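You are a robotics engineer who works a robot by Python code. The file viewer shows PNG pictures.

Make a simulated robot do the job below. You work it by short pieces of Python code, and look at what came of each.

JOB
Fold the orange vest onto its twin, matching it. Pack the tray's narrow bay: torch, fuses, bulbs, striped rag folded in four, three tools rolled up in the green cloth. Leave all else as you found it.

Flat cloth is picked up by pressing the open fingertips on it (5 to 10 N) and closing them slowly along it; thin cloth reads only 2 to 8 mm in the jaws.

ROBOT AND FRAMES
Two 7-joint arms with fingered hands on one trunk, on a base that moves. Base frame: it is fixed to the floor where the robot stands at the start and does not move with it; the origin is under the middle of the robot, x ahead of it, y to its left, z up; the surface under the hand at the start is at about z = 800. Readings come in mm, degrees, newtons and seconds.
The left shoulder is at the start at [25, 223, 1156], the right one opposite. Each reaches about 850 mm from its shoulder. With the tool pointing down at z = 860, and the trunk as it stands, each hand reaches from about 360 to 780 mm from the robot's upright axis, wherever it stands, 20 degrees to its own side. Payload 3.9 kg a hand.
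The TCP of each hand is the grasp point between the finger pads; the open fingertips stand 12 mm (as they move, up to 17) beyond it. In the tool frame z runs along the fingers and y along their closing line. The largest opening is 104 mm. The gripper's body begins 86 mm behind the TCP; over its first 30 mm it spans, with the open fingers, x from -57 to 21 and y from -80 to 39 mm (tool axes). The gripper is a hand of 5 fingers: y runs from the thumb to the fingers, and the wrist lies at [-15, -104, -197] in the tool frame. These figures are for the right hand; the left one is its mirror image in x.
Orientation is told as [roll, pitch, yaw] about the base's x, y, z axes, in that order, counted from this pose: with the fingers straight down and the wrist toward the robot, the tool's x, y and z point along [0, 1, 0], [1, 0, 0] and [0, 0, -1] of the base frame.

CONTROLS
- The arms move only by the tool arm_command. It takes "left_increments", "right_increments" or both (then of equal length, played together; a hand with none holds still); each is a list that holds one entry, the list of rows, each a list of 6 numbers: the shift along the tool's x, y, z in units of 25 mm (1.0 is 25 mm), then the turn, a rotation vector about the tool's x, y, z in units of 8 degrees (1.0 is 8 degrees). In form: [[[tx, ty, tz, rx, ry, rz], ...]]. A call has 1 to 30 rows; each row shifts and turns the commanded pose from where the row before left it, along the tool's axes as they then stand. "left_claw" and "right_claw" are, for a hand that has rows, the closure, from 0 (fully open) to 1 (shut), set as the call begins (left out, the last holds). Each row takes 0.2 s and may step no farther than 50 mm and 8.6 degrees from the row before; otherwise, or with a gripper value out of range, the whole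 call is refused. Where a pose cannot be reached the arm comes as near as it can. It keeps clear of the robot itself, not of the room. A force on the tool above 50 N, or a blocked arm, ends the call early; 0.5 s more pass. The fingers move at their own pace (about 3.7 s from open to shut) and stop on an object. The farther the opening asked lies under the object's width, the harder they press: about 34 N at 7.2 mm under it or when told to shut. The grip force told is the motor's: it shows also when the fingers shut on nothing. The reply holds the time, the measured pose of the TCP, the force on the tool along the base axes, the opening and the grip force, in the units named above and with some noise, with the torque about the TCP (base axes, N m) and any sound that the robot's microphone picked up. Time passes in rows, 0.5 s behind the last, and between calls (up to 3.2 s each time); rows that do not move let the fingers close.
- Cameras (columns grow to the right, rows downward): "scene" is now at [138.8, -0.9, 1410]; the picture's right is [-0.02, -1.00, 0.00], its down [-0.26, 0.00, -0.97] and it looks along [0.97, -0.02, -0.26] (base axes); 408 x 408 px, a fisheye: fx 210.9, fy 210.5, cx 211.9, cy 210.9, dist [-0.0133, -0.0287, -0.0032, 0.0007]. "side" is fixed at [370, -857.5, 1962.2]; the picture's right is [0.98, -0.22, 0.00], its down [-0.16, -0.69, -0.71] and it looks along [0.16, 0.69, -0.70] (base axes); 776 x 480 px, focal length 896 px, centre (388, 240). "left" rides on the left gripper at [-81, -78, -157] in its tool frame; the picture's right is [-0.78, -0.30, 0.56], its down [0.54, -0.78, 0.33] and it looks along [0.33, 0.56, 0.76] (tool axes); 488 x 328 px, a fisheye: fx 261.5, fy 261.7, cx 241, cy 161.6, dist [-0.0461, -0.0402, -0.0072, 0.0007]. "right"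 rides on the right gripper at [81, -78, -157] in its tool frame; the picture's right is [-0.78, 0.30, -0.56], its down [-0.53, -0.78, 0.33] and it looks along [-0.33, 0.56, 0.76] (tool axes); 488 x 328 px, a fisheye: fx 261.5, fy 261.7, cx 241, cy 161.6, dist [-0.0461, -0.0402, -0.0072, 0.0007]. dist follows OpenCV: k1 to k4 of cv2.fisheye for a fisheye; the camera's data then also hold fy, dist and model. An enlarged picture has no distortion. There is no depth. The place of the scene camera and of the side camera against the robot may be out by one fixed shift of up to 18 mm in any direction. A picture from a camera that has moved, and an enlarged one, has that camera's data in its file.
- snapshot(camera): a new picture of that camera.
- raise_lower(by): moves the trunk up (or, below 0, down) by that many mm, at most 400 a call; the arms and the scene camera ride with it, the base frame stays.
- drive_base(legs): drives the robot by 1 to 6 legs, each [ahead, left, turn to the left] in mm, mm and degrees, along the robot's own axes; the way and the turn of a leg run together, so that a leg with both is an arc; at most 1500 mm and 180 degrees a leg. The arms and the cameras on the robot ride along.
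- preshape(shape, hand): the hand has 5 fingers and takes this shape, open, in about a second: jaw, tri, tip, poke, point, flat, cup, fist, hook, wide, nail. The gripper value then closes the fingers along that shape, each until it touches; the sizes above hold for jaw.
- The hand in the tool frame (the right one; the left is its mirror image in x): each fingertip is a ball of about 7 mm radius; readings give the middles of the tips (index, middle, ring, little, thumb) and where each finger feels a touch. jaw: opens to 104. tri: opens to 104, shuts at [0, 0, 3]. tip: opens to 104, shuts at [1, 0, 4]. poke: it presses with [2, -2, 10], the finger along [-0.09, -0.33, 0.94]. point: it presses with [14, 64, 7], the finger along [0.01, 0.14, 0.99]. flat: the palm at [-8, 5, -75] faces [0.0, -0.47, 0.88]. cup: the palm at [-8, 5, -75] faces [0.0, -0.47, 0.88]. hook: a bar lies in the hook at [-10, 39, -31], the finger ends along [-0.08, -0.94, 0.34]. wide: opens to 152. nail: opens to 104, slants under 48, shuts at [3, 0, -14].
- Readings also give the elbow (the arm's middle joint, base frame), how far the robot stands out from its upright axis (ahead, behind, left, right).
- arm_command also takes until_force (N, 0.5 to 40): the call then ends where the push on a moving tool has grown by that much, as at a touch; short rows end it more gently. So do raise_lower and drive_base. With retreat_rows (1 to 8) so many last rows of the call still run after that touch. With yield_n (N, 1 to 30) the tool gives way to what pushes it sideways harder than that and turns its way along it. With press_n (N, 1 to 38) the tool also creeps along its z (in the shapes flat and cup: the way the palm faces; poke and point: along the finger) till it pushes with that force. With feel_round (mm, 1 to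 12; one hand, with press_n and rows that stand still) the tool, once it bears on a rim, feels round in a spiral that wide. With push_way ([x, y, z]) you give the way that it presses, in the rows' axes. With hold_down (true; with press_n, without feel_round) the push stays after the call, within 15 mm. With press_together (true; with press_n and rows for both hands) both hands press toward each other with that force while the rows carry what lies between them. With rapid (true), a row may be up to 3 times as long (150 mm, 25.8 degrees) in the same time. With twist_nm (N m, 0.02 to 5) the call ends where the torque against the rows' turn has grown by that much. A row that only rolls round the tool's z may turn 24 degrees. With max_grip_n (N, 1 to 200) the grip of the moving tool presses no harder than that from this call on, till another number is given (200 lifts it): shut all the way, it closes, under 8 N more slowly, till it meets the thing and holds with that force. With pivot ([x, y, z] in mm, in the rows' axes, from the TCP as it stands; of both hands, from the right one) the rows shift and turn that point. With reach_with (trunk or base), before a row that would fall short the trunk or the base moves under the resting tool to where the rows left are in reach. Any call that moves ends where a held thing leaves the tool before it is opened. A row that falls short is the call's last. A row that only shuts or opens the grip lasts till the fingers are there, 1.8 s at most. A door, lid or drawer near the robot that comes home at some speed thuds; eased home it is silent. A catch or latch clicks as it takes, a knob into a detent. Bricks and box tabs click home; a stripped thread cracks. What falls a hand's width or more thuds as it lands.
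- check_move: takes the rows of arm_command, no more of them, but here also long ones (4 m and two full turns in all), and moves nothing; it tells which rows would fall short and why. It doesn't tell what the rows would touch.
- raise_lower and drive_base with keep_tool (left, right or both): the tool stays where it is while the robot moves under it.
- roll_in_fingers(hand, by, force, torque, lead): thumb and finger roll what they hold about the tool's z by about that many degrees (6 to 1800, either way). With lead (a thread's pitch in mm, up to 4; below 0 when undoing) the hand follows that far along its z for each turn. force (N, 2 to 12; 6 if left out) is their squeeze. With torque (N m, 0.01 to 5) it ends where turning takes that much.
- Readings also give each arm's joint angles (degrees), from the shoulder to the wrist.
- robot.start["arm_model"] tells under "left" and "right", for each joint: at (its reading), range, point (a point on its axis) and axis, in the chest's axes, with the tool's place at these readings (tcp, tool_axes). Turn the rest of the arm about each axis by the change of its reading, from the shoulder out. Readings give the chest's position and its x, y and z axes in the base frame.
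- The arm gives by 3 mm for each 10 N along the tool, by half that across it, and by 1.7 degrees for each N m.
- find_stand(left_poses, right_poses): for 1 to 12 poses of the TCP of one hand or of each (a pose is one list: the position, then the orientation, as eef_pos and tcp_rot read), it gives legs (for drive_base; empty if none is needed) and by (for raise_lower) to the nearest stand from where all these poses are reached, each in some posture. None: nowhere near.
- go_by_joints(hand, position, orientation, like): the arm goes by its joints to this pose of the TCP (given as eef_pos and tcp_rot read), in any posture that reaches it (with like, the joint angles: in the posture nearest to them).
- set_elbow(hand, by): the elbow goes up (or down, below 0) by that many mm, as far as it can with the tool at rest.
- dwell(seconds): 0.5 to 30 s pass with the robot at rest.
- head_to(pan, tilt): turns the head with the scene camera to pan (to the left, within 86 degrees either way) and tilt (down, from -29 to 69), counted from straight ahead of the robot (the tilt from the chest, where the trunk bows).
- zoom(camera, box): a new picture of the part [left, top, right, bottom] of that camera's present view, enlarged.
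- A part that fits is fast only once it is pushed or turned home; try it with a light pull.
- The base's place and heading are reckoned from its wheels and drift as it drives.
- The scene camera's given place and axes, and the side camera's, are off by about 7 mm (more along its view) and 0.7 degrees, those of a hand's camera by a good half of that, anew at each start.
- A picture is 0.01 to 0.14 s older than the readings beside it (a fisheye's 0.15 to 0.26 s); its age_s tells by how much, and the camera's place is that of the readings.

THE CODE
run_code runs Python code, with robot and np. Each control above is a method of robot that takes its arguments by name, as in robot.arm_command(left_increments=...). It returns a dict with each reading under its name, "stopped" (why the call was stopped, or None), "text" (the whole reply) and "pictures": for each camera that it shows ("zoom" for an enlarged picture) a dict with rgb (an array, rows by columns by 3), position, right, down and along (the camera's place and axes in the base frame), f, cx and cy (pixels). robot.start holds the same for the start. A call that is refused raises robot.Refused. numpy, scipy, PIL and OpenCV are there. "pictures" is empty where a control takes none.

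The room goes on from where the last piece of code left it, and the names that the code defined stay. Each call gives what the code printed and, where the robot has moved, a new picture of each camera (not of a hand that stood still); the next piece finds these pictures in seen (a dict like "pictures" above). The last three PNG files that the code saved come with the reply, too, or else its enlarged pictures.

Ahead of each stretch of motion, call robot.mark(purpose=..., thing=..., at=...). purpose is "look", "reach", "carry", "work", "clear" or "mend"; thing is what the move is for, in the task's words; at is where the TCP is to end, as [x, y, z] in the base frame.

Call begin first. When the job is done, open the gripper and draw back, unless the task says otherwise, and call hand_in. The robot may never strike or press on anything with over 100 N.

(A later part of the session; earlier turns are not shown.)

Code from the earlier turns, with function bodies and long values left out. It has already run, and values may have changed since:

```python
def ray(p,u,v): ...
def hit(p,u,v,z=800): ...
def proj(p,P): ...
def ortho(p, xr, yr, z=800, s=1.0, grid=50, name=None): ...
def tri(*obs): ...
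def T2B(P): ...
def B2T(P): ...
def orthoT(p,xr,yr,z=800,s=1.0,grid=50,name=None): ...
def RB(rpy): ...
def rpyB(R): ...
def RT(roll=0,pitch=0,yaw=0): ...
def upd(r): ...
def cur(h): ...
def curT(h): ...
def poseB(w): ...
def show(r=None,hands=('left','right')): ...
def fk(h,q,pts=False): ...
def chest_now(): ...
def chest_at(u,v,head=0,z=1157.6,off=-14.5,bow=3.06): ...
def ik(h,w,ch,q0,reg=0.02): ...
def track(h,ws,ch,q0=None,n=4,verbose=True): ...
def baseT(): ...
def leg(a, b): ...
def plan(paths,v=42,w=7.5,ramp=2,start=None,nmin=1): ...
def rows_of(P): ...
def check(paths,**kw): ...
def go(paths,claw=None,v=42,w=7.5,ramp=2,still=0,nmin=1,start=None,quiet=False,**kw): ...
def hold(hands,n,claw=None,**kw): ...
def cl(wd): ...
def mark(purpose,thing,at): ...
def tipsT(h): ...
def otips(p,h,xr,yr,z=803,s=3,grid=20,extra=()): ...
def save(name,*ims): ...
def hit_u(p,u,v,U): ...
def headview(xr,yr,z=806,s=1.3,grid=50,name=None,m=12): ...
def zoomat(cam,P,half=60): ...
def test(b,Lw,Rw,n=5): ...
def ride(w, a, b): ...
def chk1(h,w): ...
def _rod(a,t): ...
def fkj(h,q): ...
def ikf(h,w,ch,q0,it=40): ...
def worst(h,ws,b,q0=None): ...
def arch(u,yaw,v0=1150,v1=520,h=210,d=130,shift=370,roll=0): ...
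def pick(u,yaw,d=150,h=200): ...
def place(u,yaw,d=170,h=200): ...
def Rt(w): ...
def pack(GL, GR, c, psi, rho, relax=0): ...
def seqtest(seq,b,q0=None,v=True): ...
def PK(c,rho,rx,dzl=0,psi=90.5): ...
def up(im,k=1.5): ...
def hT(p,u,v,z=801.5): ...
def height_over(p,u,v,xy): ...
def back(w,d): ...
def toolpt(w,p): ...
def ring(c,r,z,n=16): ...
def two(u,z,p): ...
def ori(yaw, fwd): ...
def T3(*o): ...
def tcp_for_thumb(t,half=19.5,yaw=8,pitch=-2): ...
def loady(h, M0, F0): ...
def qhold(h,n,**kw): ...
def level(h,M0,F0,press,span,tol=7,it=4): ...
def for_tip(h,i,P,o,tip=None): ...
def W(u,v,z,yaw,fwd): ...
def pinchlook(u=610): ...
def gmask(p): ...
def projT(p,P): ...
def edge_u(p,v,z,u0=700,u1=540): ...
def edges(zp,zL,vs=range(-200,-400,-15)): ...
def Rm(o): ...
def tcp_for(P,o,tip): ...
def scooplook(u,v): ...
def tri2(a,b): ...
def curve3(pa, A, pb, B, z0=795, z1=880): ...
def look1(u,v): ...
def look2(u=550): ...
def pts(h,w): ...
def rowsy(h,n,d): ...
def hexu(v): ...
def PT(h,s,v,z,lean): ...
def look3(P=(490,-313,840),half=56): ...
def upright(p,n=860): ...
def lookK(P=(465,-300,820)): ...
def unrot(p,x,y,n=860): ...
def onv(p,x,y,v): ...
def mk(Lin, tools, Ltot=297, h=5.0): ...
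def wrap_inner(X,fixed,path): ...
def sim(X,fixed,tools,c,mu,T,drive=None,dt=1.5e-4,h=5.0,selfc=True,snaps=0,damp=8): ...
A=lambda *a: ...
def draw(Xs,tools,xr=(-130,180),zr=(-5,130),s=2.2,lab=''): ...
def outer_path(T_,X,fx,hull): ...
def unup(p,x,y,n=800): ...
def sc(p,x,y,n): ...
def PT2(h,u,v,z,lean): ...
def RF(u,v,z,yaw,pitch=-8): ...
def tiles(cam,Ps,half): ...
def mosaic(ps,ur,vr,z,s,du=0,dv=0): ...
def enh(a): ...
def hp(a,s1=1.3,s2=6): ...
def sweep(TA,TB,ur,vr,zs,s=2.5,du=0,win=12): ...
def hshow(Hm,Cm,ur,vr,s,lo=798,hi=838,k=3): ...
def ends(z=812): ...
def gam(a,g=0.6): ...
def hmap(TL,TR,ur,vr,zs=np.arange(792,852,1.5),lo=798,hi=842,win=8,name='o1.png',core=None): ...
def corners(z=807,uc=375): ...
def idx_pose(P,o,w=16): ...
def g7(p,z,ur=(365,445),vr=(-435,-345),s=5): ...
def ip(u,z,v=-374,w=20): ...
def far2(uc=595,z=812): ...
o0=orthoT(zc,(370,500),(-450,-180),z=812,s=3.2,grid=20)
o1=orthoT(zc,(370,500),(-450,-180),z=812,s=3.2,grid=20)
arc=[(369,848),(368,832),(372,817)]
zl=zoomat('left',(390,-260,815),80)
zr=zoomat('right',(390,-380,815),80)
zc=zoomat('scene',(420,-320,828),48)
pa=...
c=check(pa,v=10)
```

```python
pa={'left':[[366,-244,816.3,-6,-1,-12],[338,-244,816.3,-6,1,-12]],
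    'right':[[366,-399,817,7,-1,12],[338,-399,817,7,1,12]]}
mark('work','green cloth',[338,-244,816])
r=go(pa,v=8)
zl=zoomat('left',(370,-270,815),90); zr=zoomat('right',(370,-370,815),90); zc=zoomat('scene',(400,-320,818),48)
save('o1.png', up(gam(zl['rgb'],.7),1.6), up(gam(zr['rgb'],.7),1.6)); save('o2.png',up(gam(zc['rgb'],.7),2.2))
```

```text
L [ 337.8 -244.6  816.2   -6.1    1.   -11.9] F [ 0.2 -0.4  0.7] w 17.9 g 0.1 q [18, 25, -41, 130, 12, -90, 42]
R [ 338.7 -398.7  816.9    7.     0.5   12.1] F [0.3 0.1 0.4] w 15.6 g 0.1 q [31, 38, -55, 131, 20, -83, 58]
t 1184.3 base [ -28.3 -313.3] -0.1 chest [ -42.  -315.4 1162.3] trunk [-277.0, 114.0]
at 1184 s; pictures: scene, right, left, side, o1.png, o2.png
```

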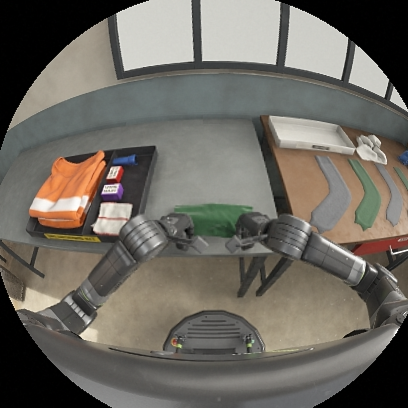

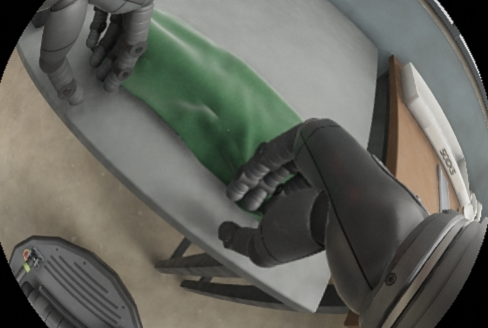

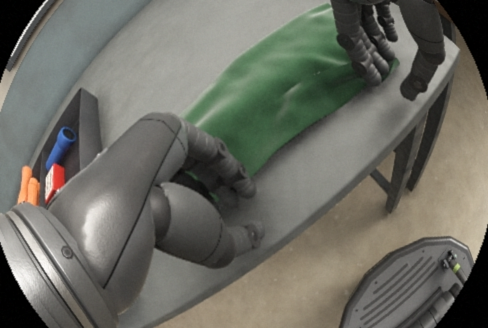

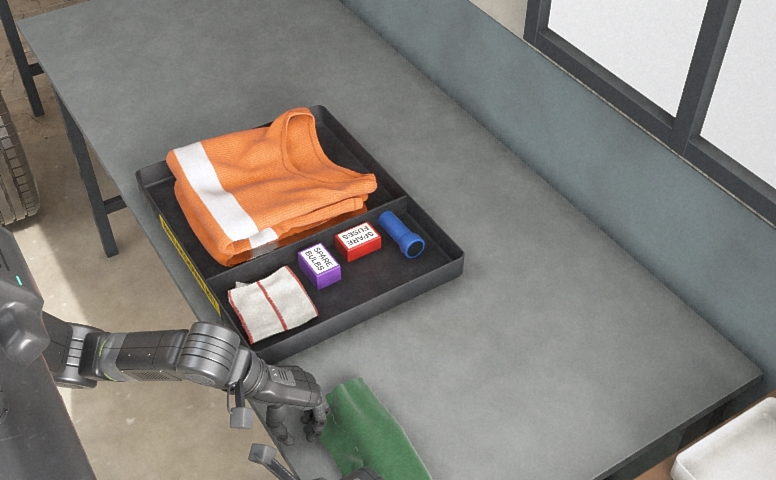

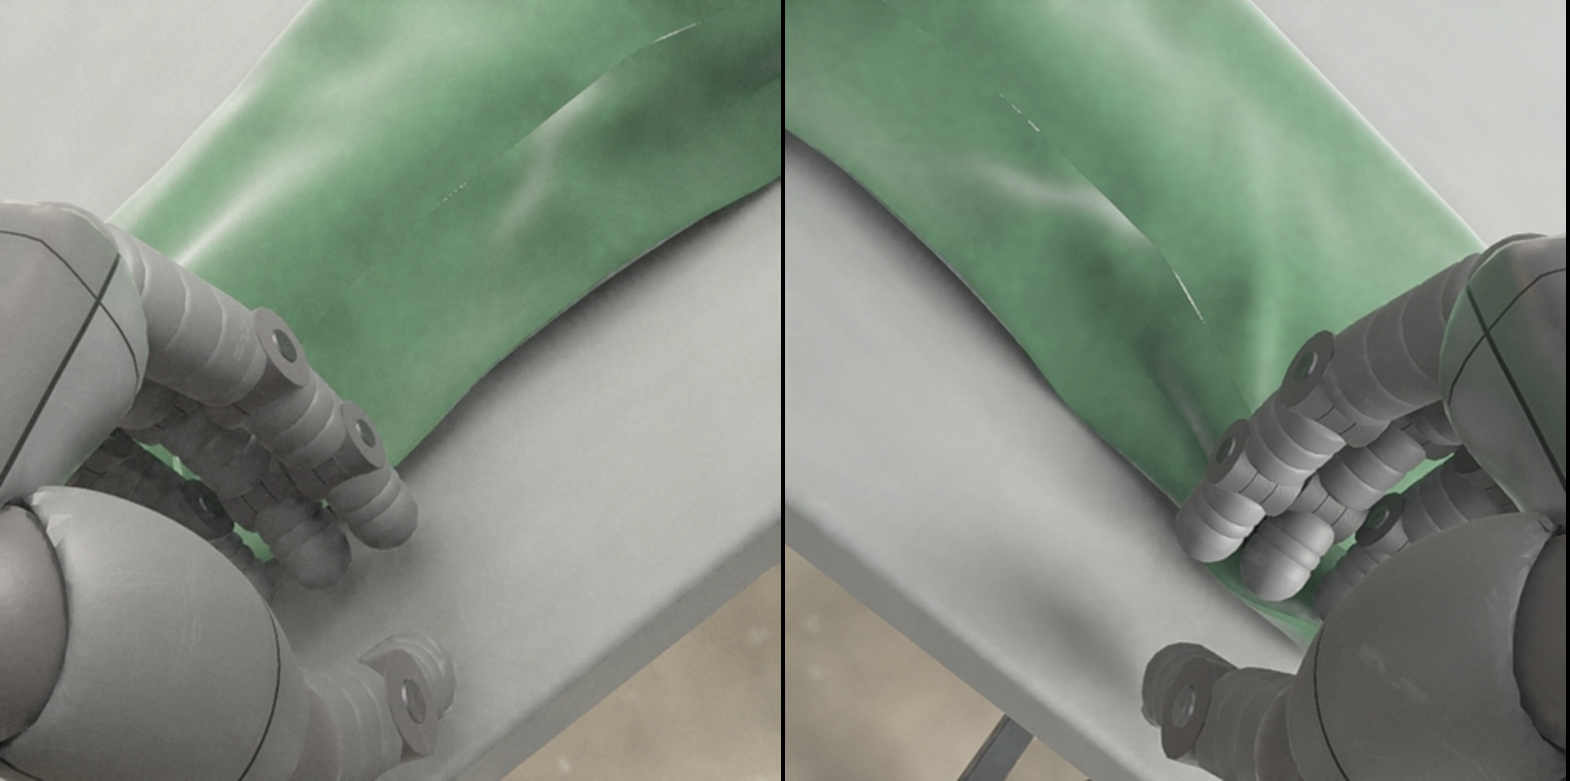

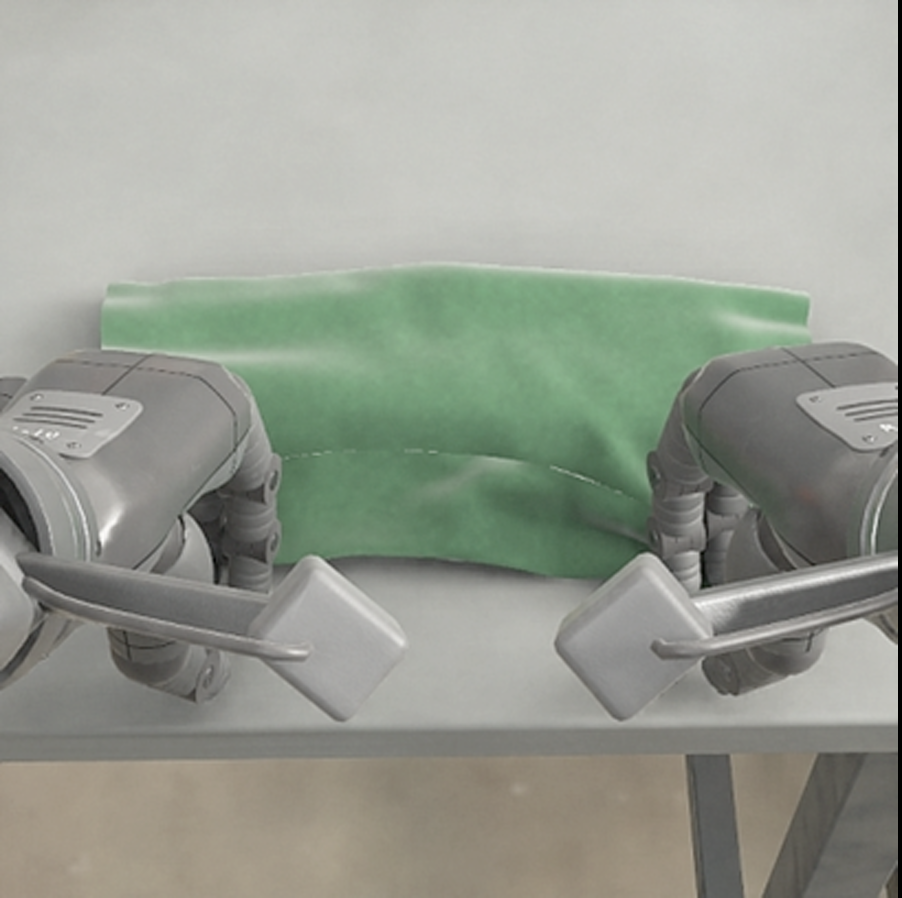

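```python
pa={'left':[[336,-242,835,-7,0,-10],[380,-222,862,-9,0,2],[420,-211,862,-9,0,10]],
    'right':[[336,-401,836,7,0,10],[380,-410,862,9,0,-2],[420,-418,862,9,0,-10]]}
c=check(pa,v=20); print(c['text'][:60])
mark('reach','rolled-up tools',[420,-211,862])
r=go(pa,claw={'left':cl(46),'right':cl(46)},v=18)
zl=zoomat('left',(415,-220,815),75); zr=zoomat('right',(415,-412,815),75); zc=zoomat('scene',(420,-320,818),48)
save('o1.png',gam(otips(zl,'left',(345,490),(-270,-170),z=820,s=6,grid=10),.7),gam(otips(zr,'right',(345,490),(-460,-360),z=820,s=6,grid=10),.7))
save('o2.png',up(gam(zc['rgb'],.7),2.2))
Ps=[(u,v,815) for u in (385,450) for v in (-205,-260,-315,-370,-425)]
TL=tiles('left',Ps,55); TR=tiles('right',Ps,55)
Hm,Cm=hmap(TL,TR,(345,495),(-450,-180),name='o3.png',core=((400,460),(-380,-250)))
```

```text
8 rows; every row is in reach
left fingertips at the last pose, as now bent (base frame): [[482.0, -65.0, 859.0], [475.0, -50.0, 856.0], [466.0, -35.0, 857.0], [459.0, -19.0, 867.0], [452.0, -75.0, 859.0]]
right fingertips at the last pose, as now bent (base frame): [[545.0, -254.0, 858.0], [549.0, -271.0, 855.0], [551.0, -288.0, 856.0], [555.0, -304.0, 866.0], [515.0, -265.0, 858.0]]
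every row is in reach
left fingertips at the last pose, as n
L [ 421.5 -210.6  861.7   -9.1    0.4    9.9] F [ 0.3 -0.   0.2] w 45.8 g 0.1 q [28, 19, -33, 122, 9, -100, 52]
R [ 420.9 -418.1  861.1    9.1    0.4   -9.6] F [0.3 0.2 0.4] w 44.9 g 0.1 q [38, 30, -48, 122, 19, -96, 67]
t 1186.6 base [ -28.4 -313.3] -0.1 chest [ -41.1 -315.3 1162.4] trunk [-277.0, 114.0]
du -0.6 0.79
v:  [-200, -220, -240, -260, -280, -300, -320, -340, -360, -380, -400, -420, -440]
485 [0, 793, 798, 804, 805, 798, 0, 826, 0, 0, 0, 0, 0]
475 [792, 813, 816, 811, 813, 814, 0, 799, 0, 0, 0, 0, 0]
465 [804, 817, 822, 823, 823, 826, 829, 831, 814, 814, 810, 0, 0]
455 [819, 822, 822, 849, 826, 828, 850, 850, 850, 834, 843, 0, 0]
445 [798, 822, 822, 823, 825, 826, 829, 831, 831, 850, 850, 832, 0]
435 [825, 822, 823, 825, 825, 828, 829, 829, 831, 832, 837, 838, 837]
425 [0, 828, 828, 828, 828, 828, 829, 831, 831, 832, 835, 838, 838]
415 [817, 820, 826, 828, 828, 828, 829, 831, 831, 832, 834, 840, 0]
405 [0, 816, 822, 820, 825, 823, 825, 826, 829, 828, 831, 0, 823]
395 [0, 837, 810, 825, 817, 819, 819, 825, 822, 822, 820, 0, 0]
385 [0, 819, 0, 0, 0, 814, 820, 826, 822, 822, 817, 0, 0]
375 [0, 0, 810, 0, 0, 813, 820, 817, 814, 814, 819, 820, 0]
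365 [0, 0, 792, 0, 829, 792, 817, 792, 816, 814, 819, 825, 820]
355 [0, 792, 793, 792, 832, 792, 796, 850, 819, 796, 792, 826, 817]
at 1187 s; pictures: scene, right, left, side, o1.png, o2.png, o3.png
```

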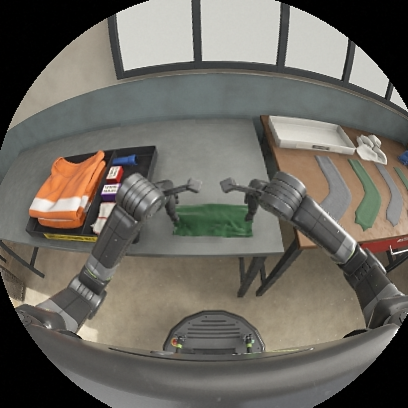

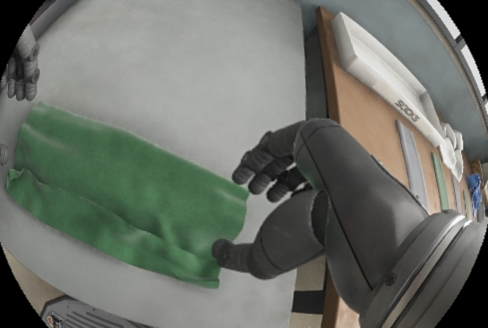

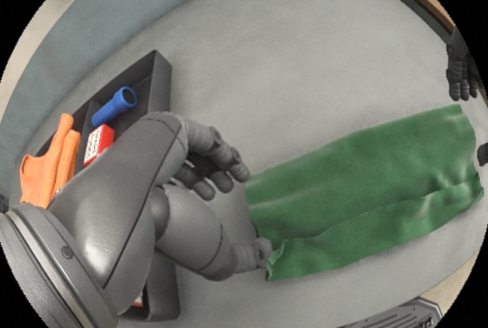

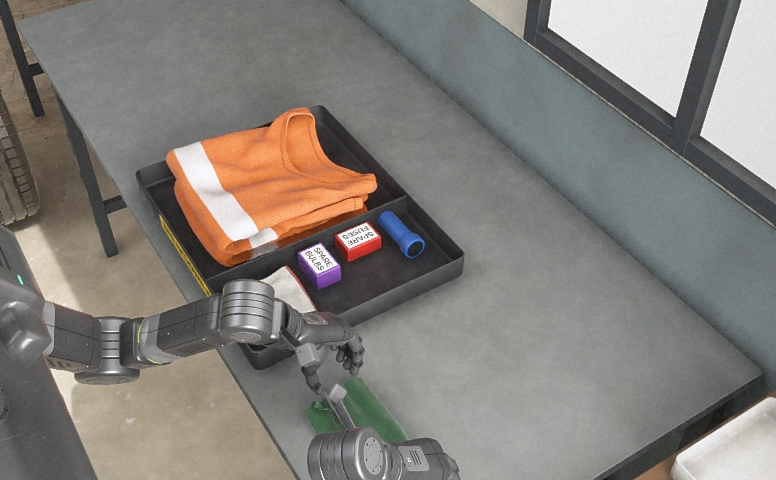

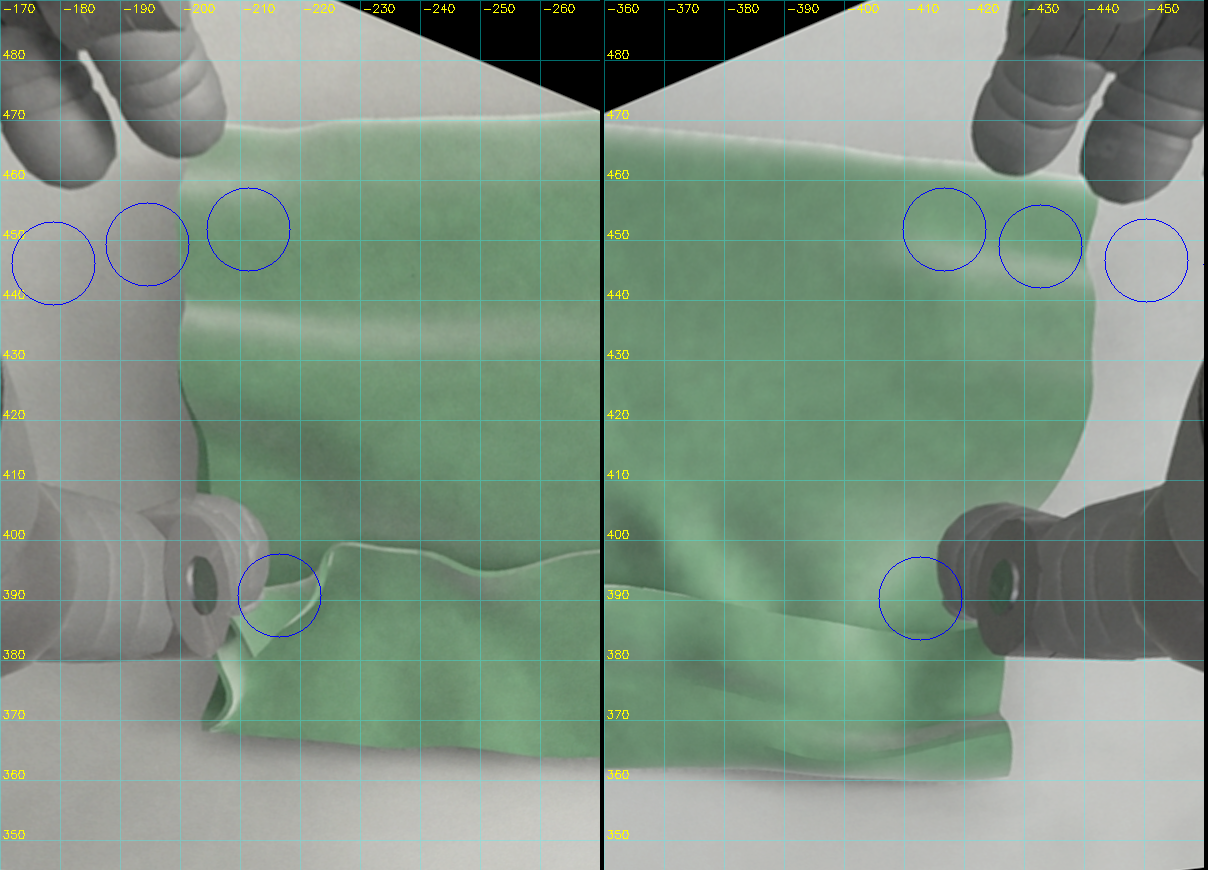

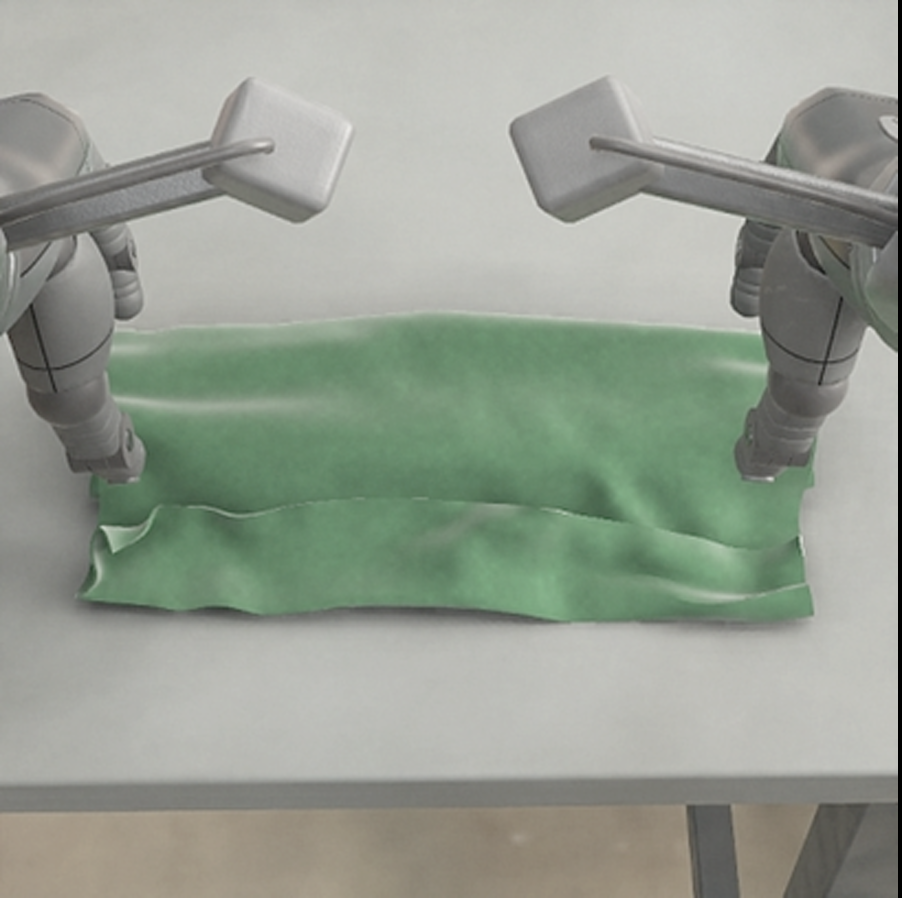

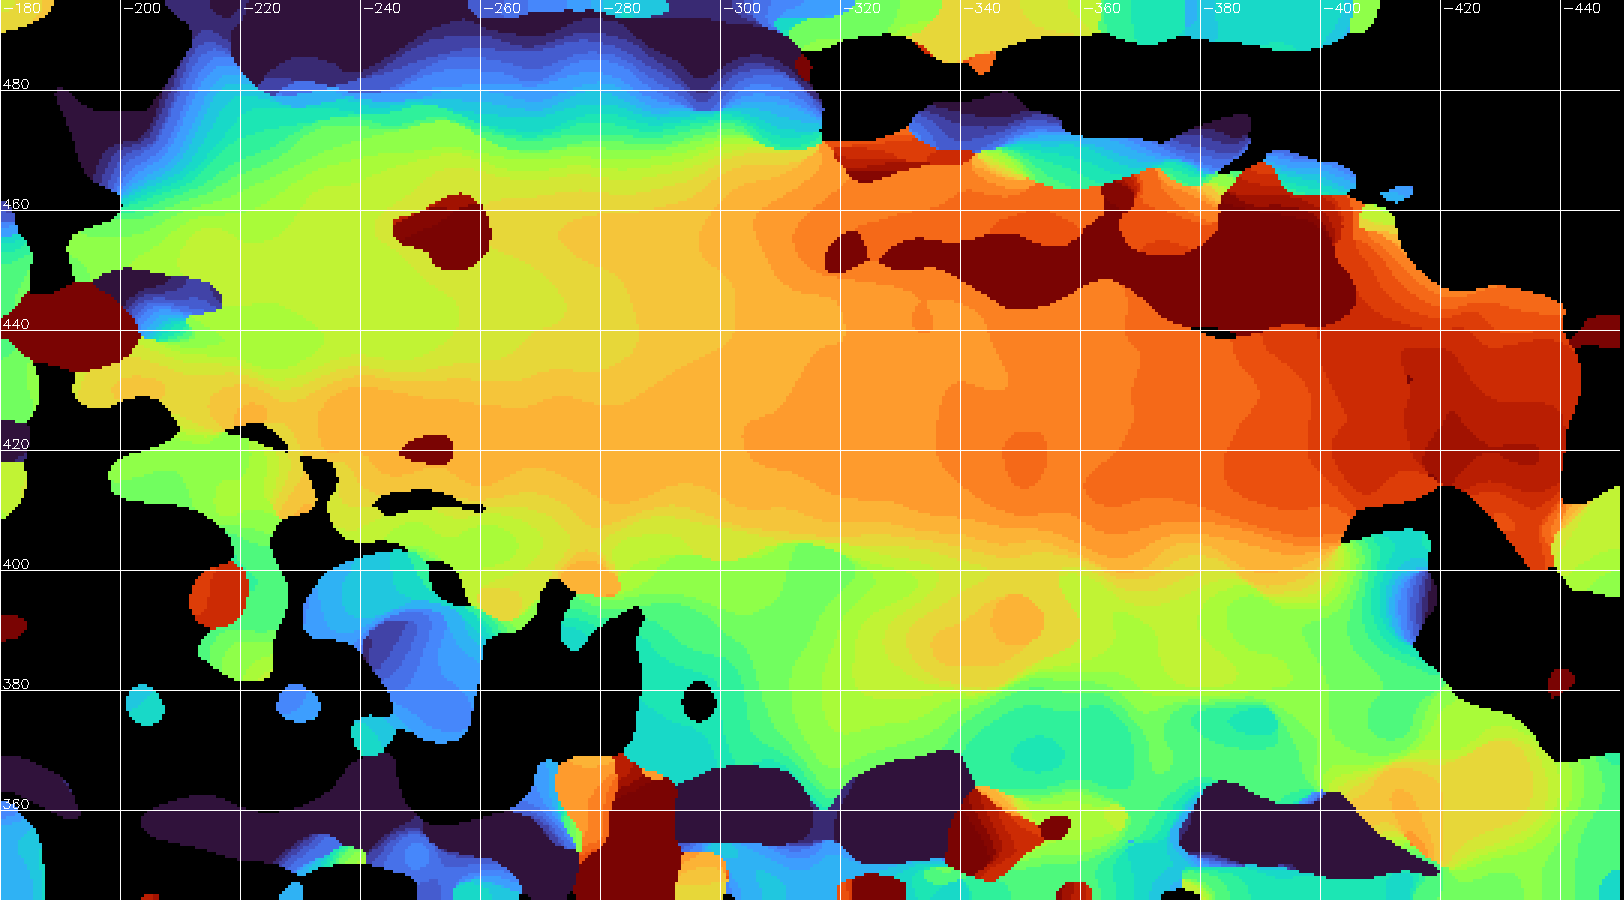

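```python
pa={'left':[[427,-210.5,840,-9,-4,10],[427,-211,817.5,-9,-5,10]],
    'right':[[421,-418.5,842,9,-4,-10],[421,-418.5,819.5,9,-5,-10]]}
c=check(pa,v=10); print(c['text'][:30])
mark('reach','rolled-up tools',[427,-211,817])
r=go(pa,claw={'left':cl(36),'right':cl(42)},v=9,until_force=4)
def ends2(uc=420,z=818):
    zl=zoomat('left',(uc,-215,z),55); zr=zoomat('right',(uc,-417,z),55)
    save('o1.png', up(gam(zl['rgb'],.7),1.6), up(gam(zr['rgb'],.7),1.6))
    zd=zoomat('left',(uc,-417,z),26); ze=zoomat('right',(uc,-215,z),26)
    save('o2.png',up(gam(ze['rgb'],.7),1.5),up(gam(zd['rgb'],.7),1.5))
    zc=zoomat('scene',(uc,-317,z),48); save('o3.png',up(gam(zc['rgb'],.7),2.2))
    print(np.round(tipsT('left'),1).tolist()); print(np.round(tipsT('right'),1).tolist())
ends2()
```

```text
7 rows; every row is in reach
left fingertips at the last pose, as now bent (base frame): [[501.0, -56.0, 817.0], [493.0, -42.0, 815.0], [485.0, -26.0, 816.0], [477.0, -11.0, 826.0], [445.0, -80.0, 812.0]]
right fingertips at the last pose, as now bent (base frame): [[560.0, -253.0, 819.0], [563.0, -269.0, 816.0], [566.0, -286.0, 818.0], [570.0, -303.0, 827.0], [501.0, -268.0, 813.0]]
every row is in reach
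left fin
L [ 426.9 -211.3  818.    -9.    -5.2   10.1] F [ 0.3 -0.   0.9] w 36.3 g 0.1 q [21, 21, -37, 119, 0, -87, 54]
R [ 420.4 -418.7  819.5    8.9   -5.2  -10.2] F [0.3 0.2 0.2] w 42.1 g 0.0 q [33, 32, -53, 120, 8, -87, 71]
t 1189.0 base [ -28.3 -313.3] -0.1 chest [ -41.6 -315.3 1162.3] trunk [-277.0, 114.0]
[[452.7, -213.0, 818.0], [450.2, -197.2, 814.5], [447.6, -180.1, 815.4], [446.2, -162.6, 825.3], [401.5, -216.7, 813.2]]
[[448.8, -417.5, 819.5], [445.9, -433.3, 816.2], [444.0, -451.5, 818.0], [442.8, -467.8, 827.4], [392.2, -413.2, 814.2]]
at 1189 s; pictures: scene, right, left, side, o1.png, o2.png, o3.png
```

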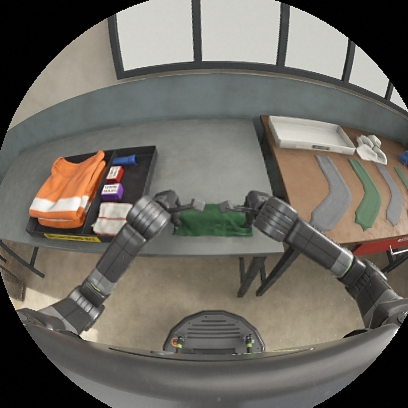

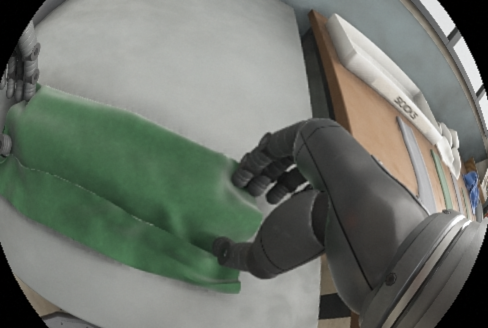

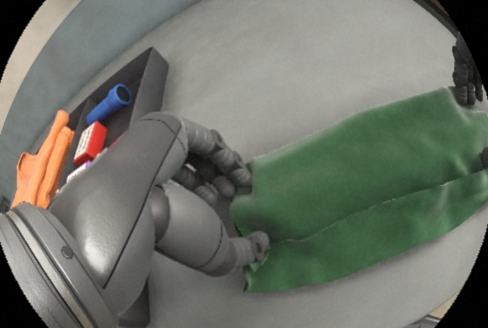

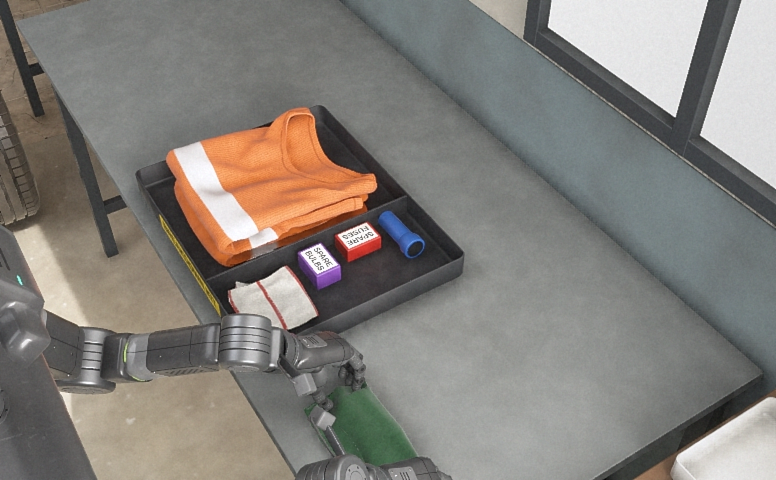

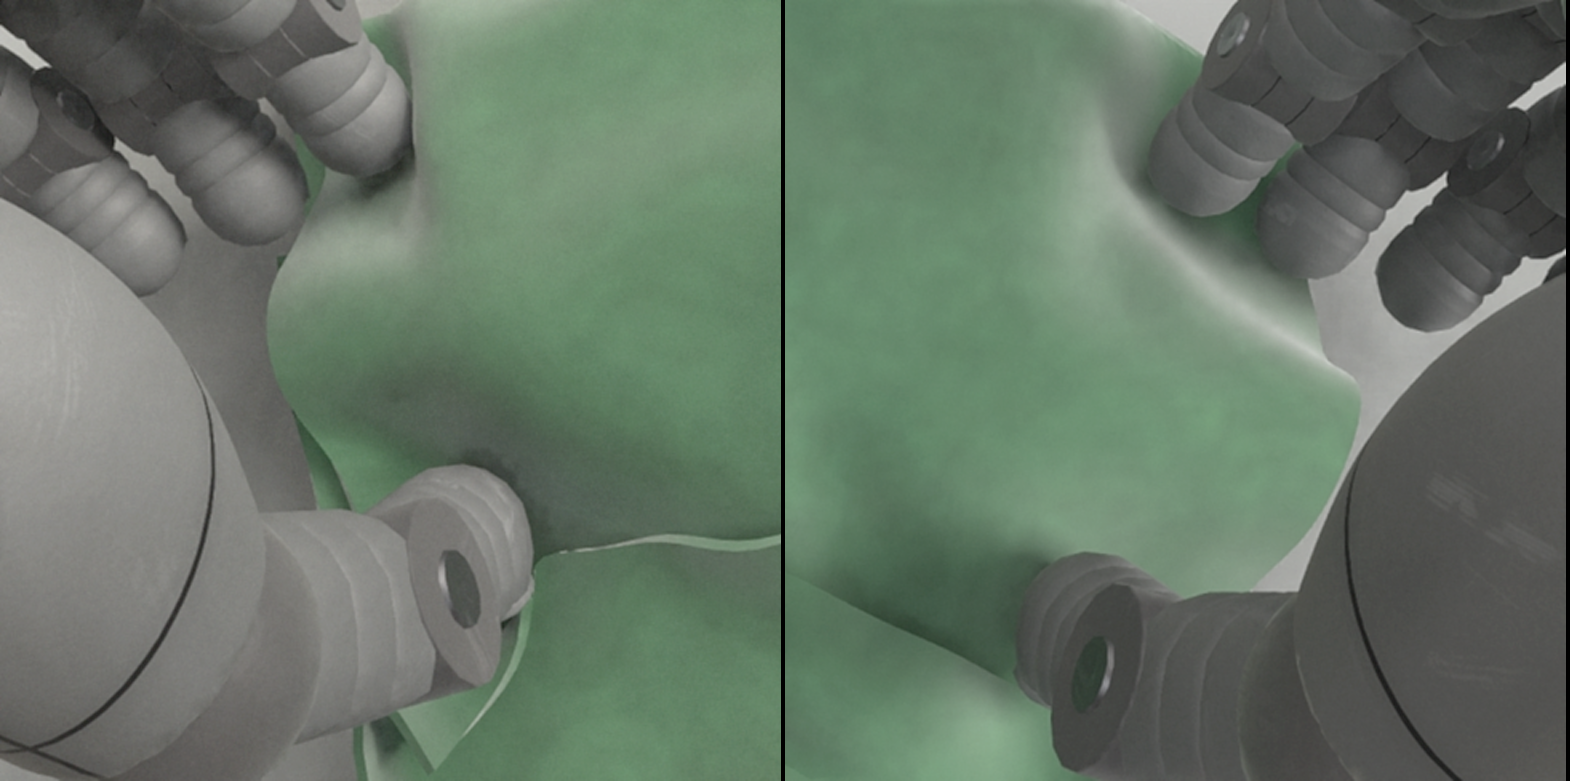

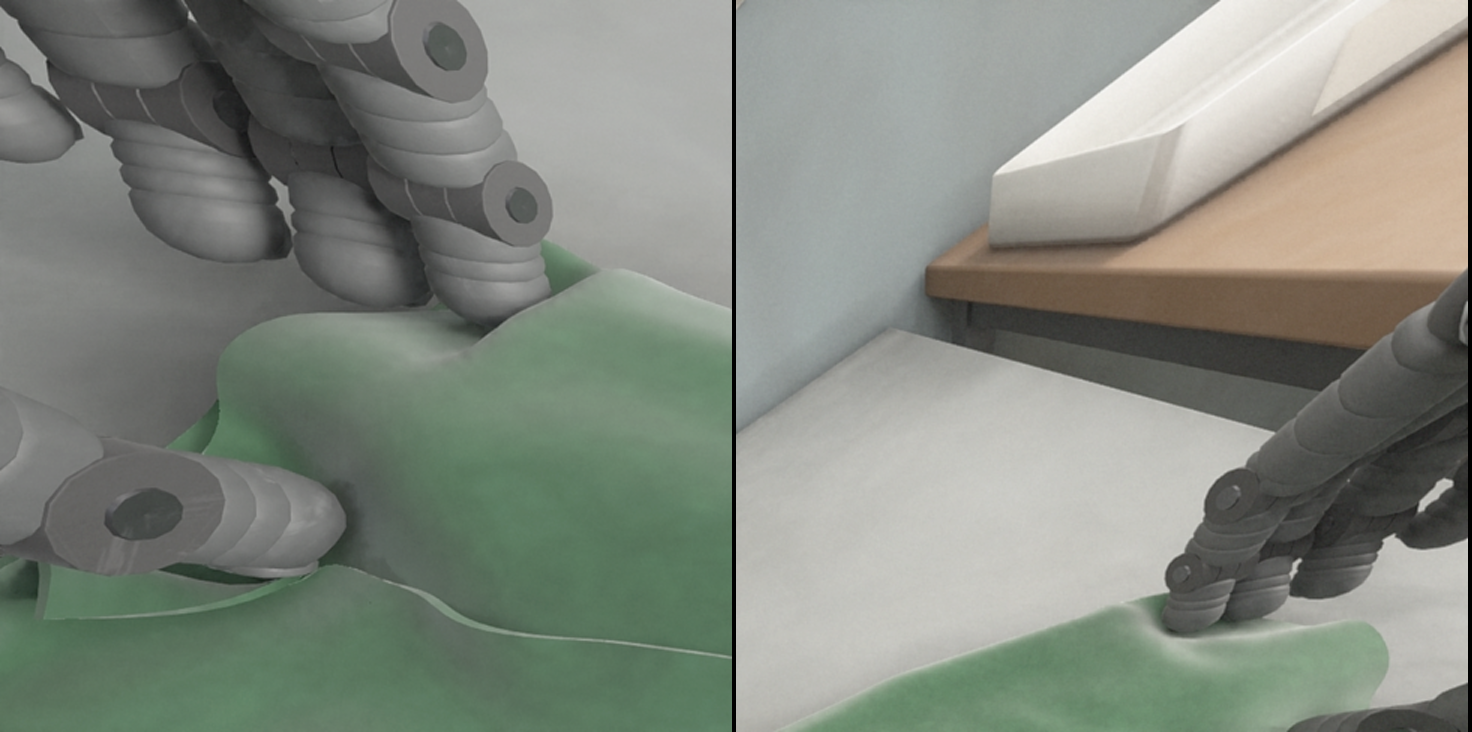

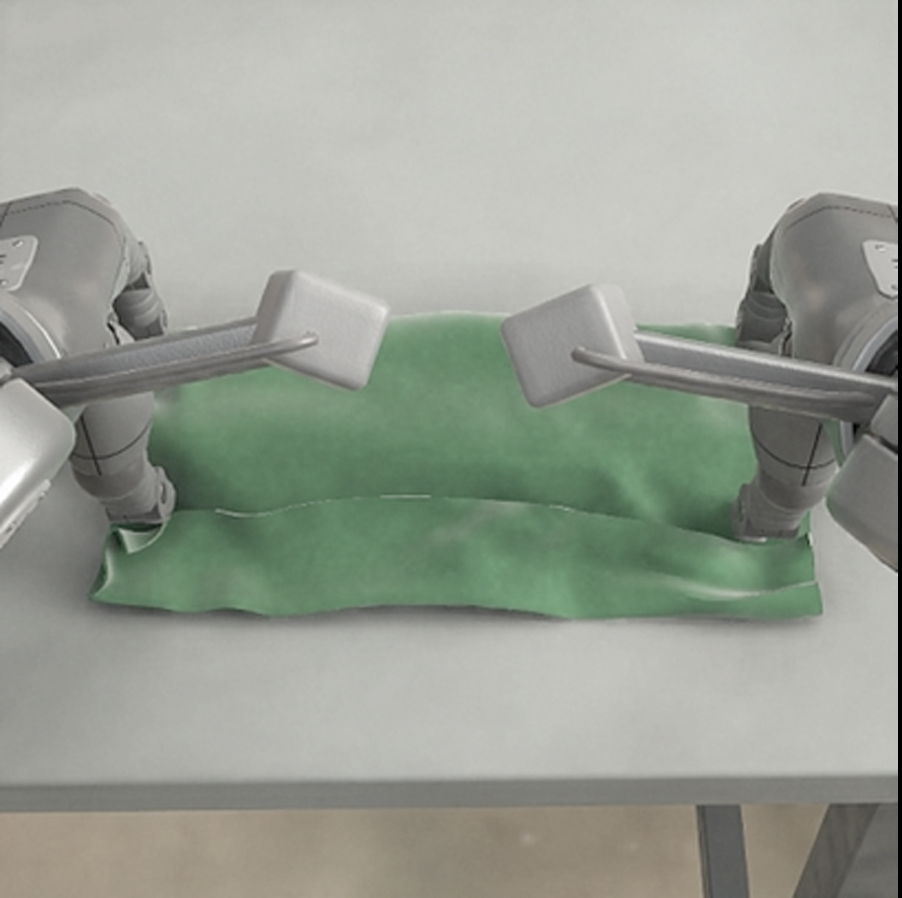

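```python
mark('work','rolled-up tools',[421,-212,816])
pa={'left':[[421,-212.5,815.5,-8,-4,8]],'right':[[417,-418,817,8,-4,-8]]}
r=go(pa,claw={'left':cl(14),'right':cl(14)},v=2.2,still=2)
ends2()
```

```text
L [ 420.2 -212.4  815.4   -8.2   -4.1    8.1] F [0.8 0.4 1.1] w 8.3 g 1.6 q [21, 21, -37, 120, 2, -88, 53]
R [ 417.9 -418.1  817.3    7.8   -3.9   -8.3] F [ 0.8 -0.4  0.8] w 4.8 g 2.2 q [33, 32, -53, 120, 10, -87, 69]
t 1190.9 base [ -28.3 -313.3] -0.1 chest [ -41.5 -315.2 1162.3] trunk [-277.0, 114.0]
[[431.8, -217.3, 814.8], [429.2, -200.6, 812.2], [422.8, -183.8, 812.3], [421.8, -167.2, 822.2], [412.7, -212.9, 813.7]]
[[428.0, -412.8, 814.5], [426.1, -430.4, 813.2], [418.9, -445.9, 813.6], [417.9, -463.6, 823.8], [412.0, -417.5, 814.9]]
at 1191 s; pictures: scene, right, left, side, o1.png, o2.png, o3.png
```

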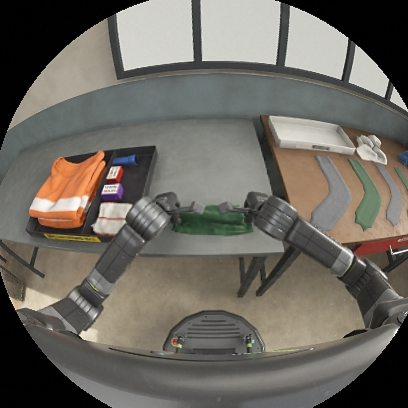

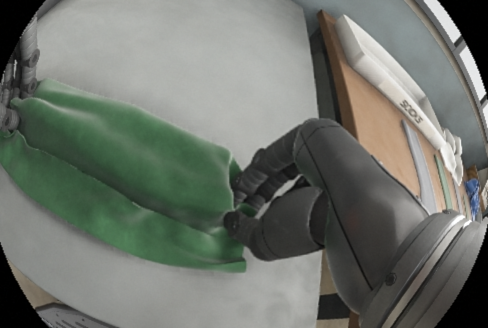

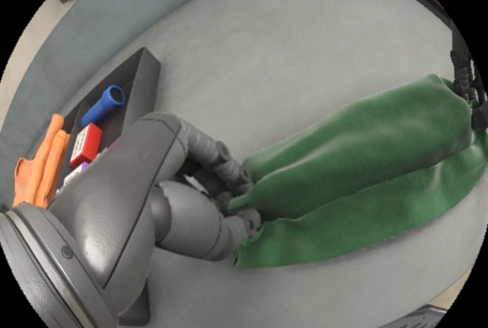

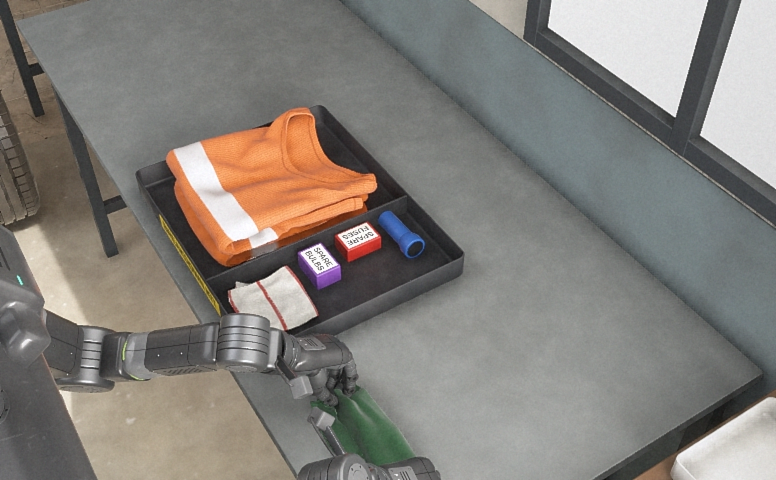

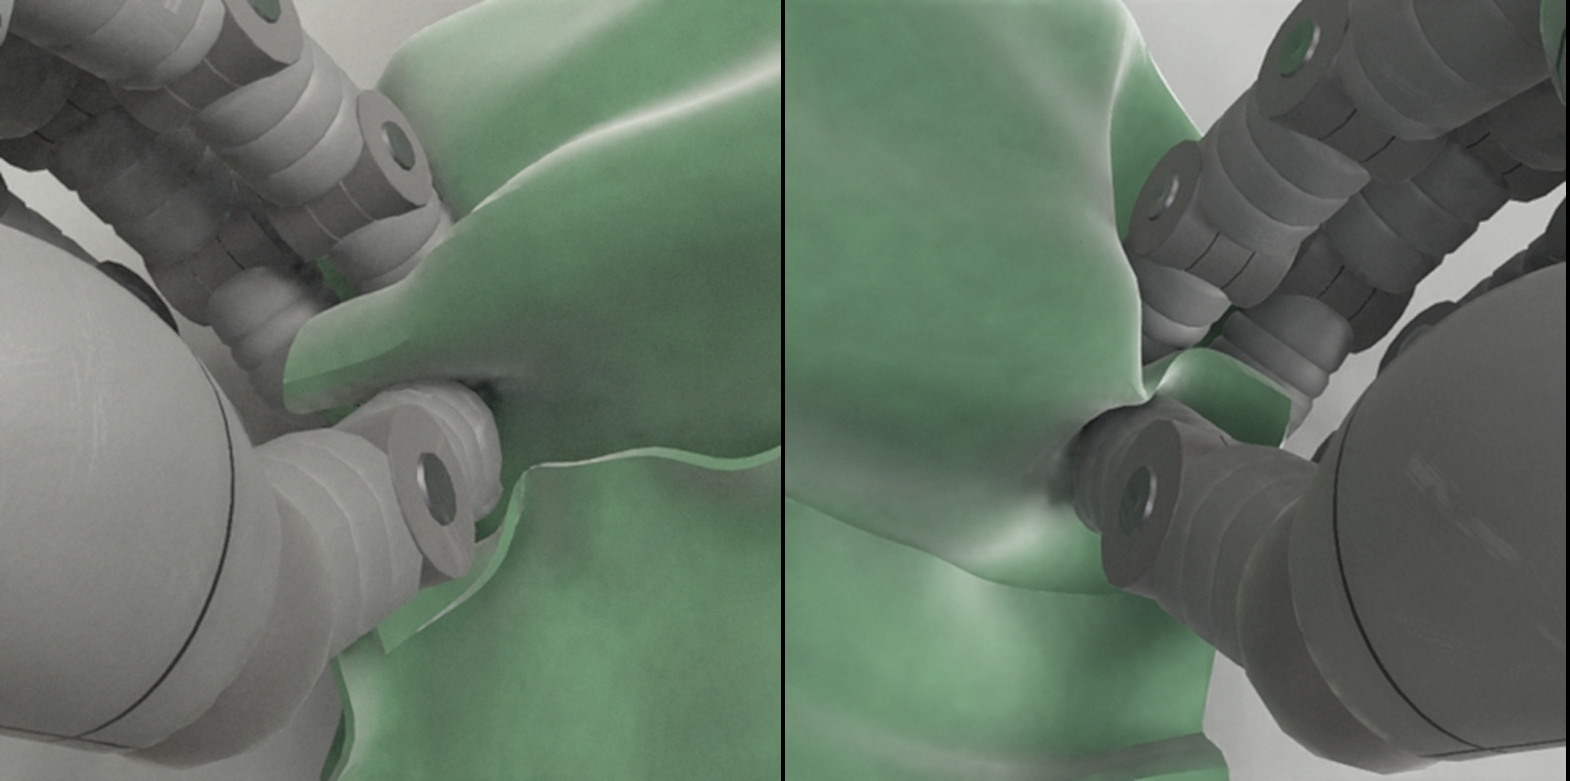

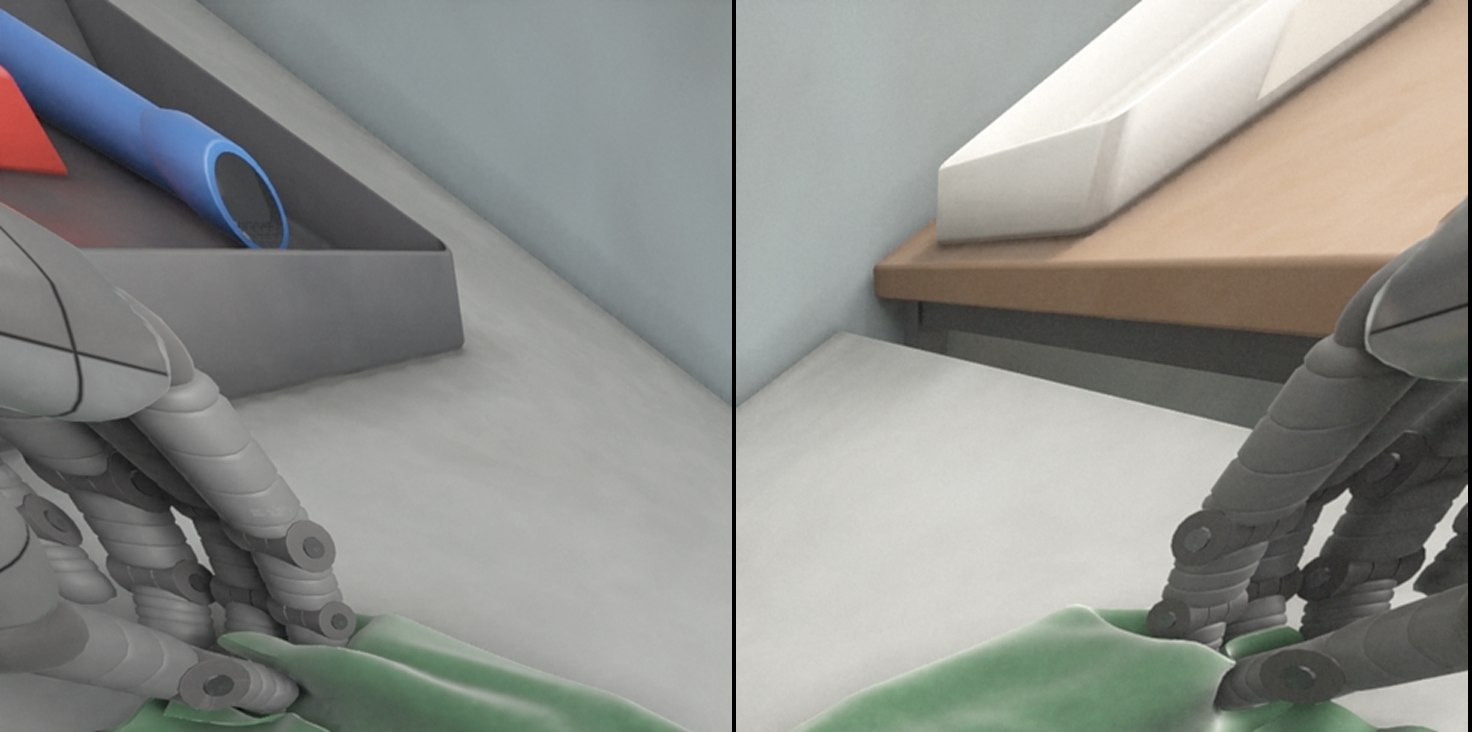

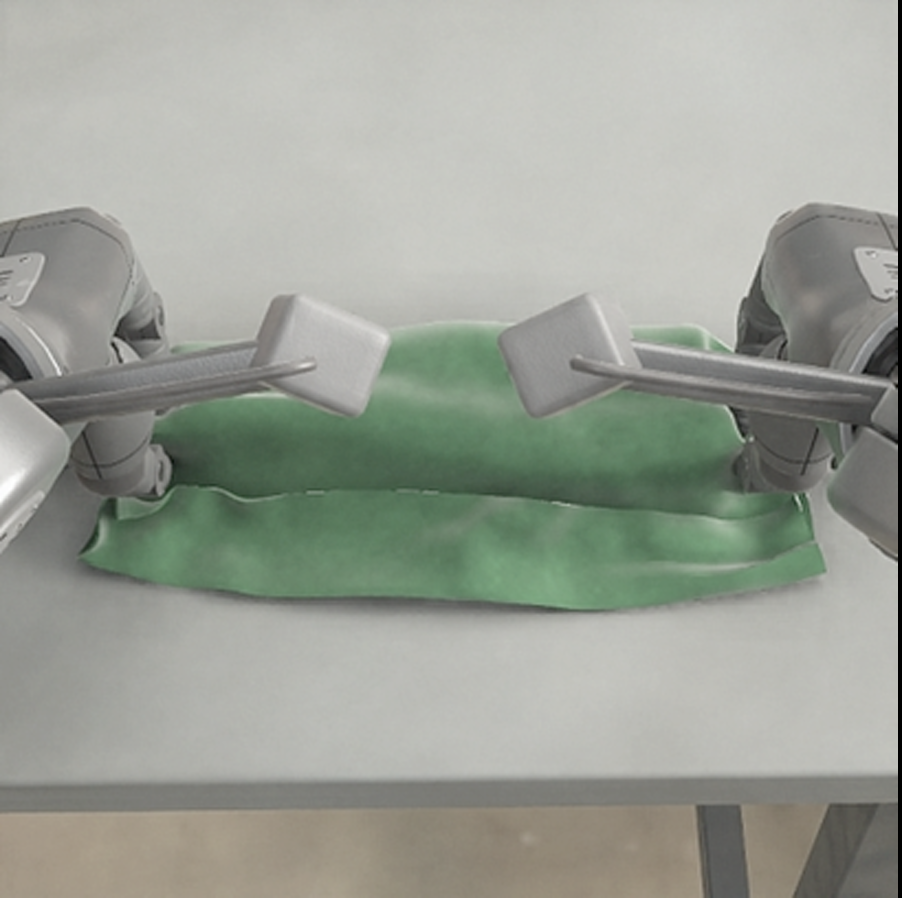

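```python
r=hold(['left','right'],4,claw={'left':1.0,'right':1.0})
print(np.round(tipsT('left'),1).tolist()); print(np.round(tipsT('right'),1).tolist())
mark('carry','rolled-up tools',[422,-213,840])
pa={'left':[[423,-213,840,-8,-3,6]],'right':[[421,-417.5,841,8,-3,-6]]}
r=go(pa,v=5,still=2)
ends2(z=830)
```

```text
L [ 420.  -212.4  815.7   -8.2   -4.2    8.1] F [0.1 0.2 1.6] w 1.6 g 33.3 q [21, 21, -37, 120, 2, -88, 53]
R [ 417.6 -418.   817.4    7.8   -3.9   -8.3] F [ 0.3 -0.2  0.9] w 0.7 g 34.0 q [33, 32, -53, 120, 10, -87, 69]
t 1192.6 base [ -28.4 -313.3] -0.1 chest [ -41.8 -315.2 1162.4] trunk [-277.0, 114.0]
[[431.6, -217.6, 813.5], [423.5, -201.5, 811.6], [419.0, -184.5, 812.5], [418.3, -167.9, 821.9], [416.7, -213.5, 813.9]]
[[426.5, -412.5, 815.2], [422.2, -429.9, 813.7], [414.8, -445.9, 813.1], [413.6, -462.3, 824.6], [414.6, -416.8, 816.3]]
L [ 424.  -213.3  839.9   -7.9   -2.9    6. ] F [ 0.4 -0.1 -0.2] w 1.4 g 34.2 q [25, 21, -36, 121, 7, -92, 51]
R [ 420.8 -416.8  840.3    8.2   -3.2   -5.7] F [ 0.6  0.2 -0.2] w 0.7 g 33.9 q [36, 32, -51, 122, 15, -89, 66]
t 1194.5 base [ -28.3 -313.3] -0.1 chest [ -41.3 -315.3 1162.4] trunk [-277.0, 114.0]
[[435.4, -218.9, 837.4], [427.8, -202.4, 835.8], [424.0, -185.3, 836.8], [423.8, -169.4, 845.6], [420.7, -214.2, 838.2]]
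[[429.4, -410.8, 838.1], [425.9, -428.4, 836.4], [419.2, -444.7, 835.8], [418.9, -461.2, 847.2], [417.7, -415.7, 839.2]]
at 1195 s; pictures: scene, right, left, side, o1.png, o2.png, o3.png
```

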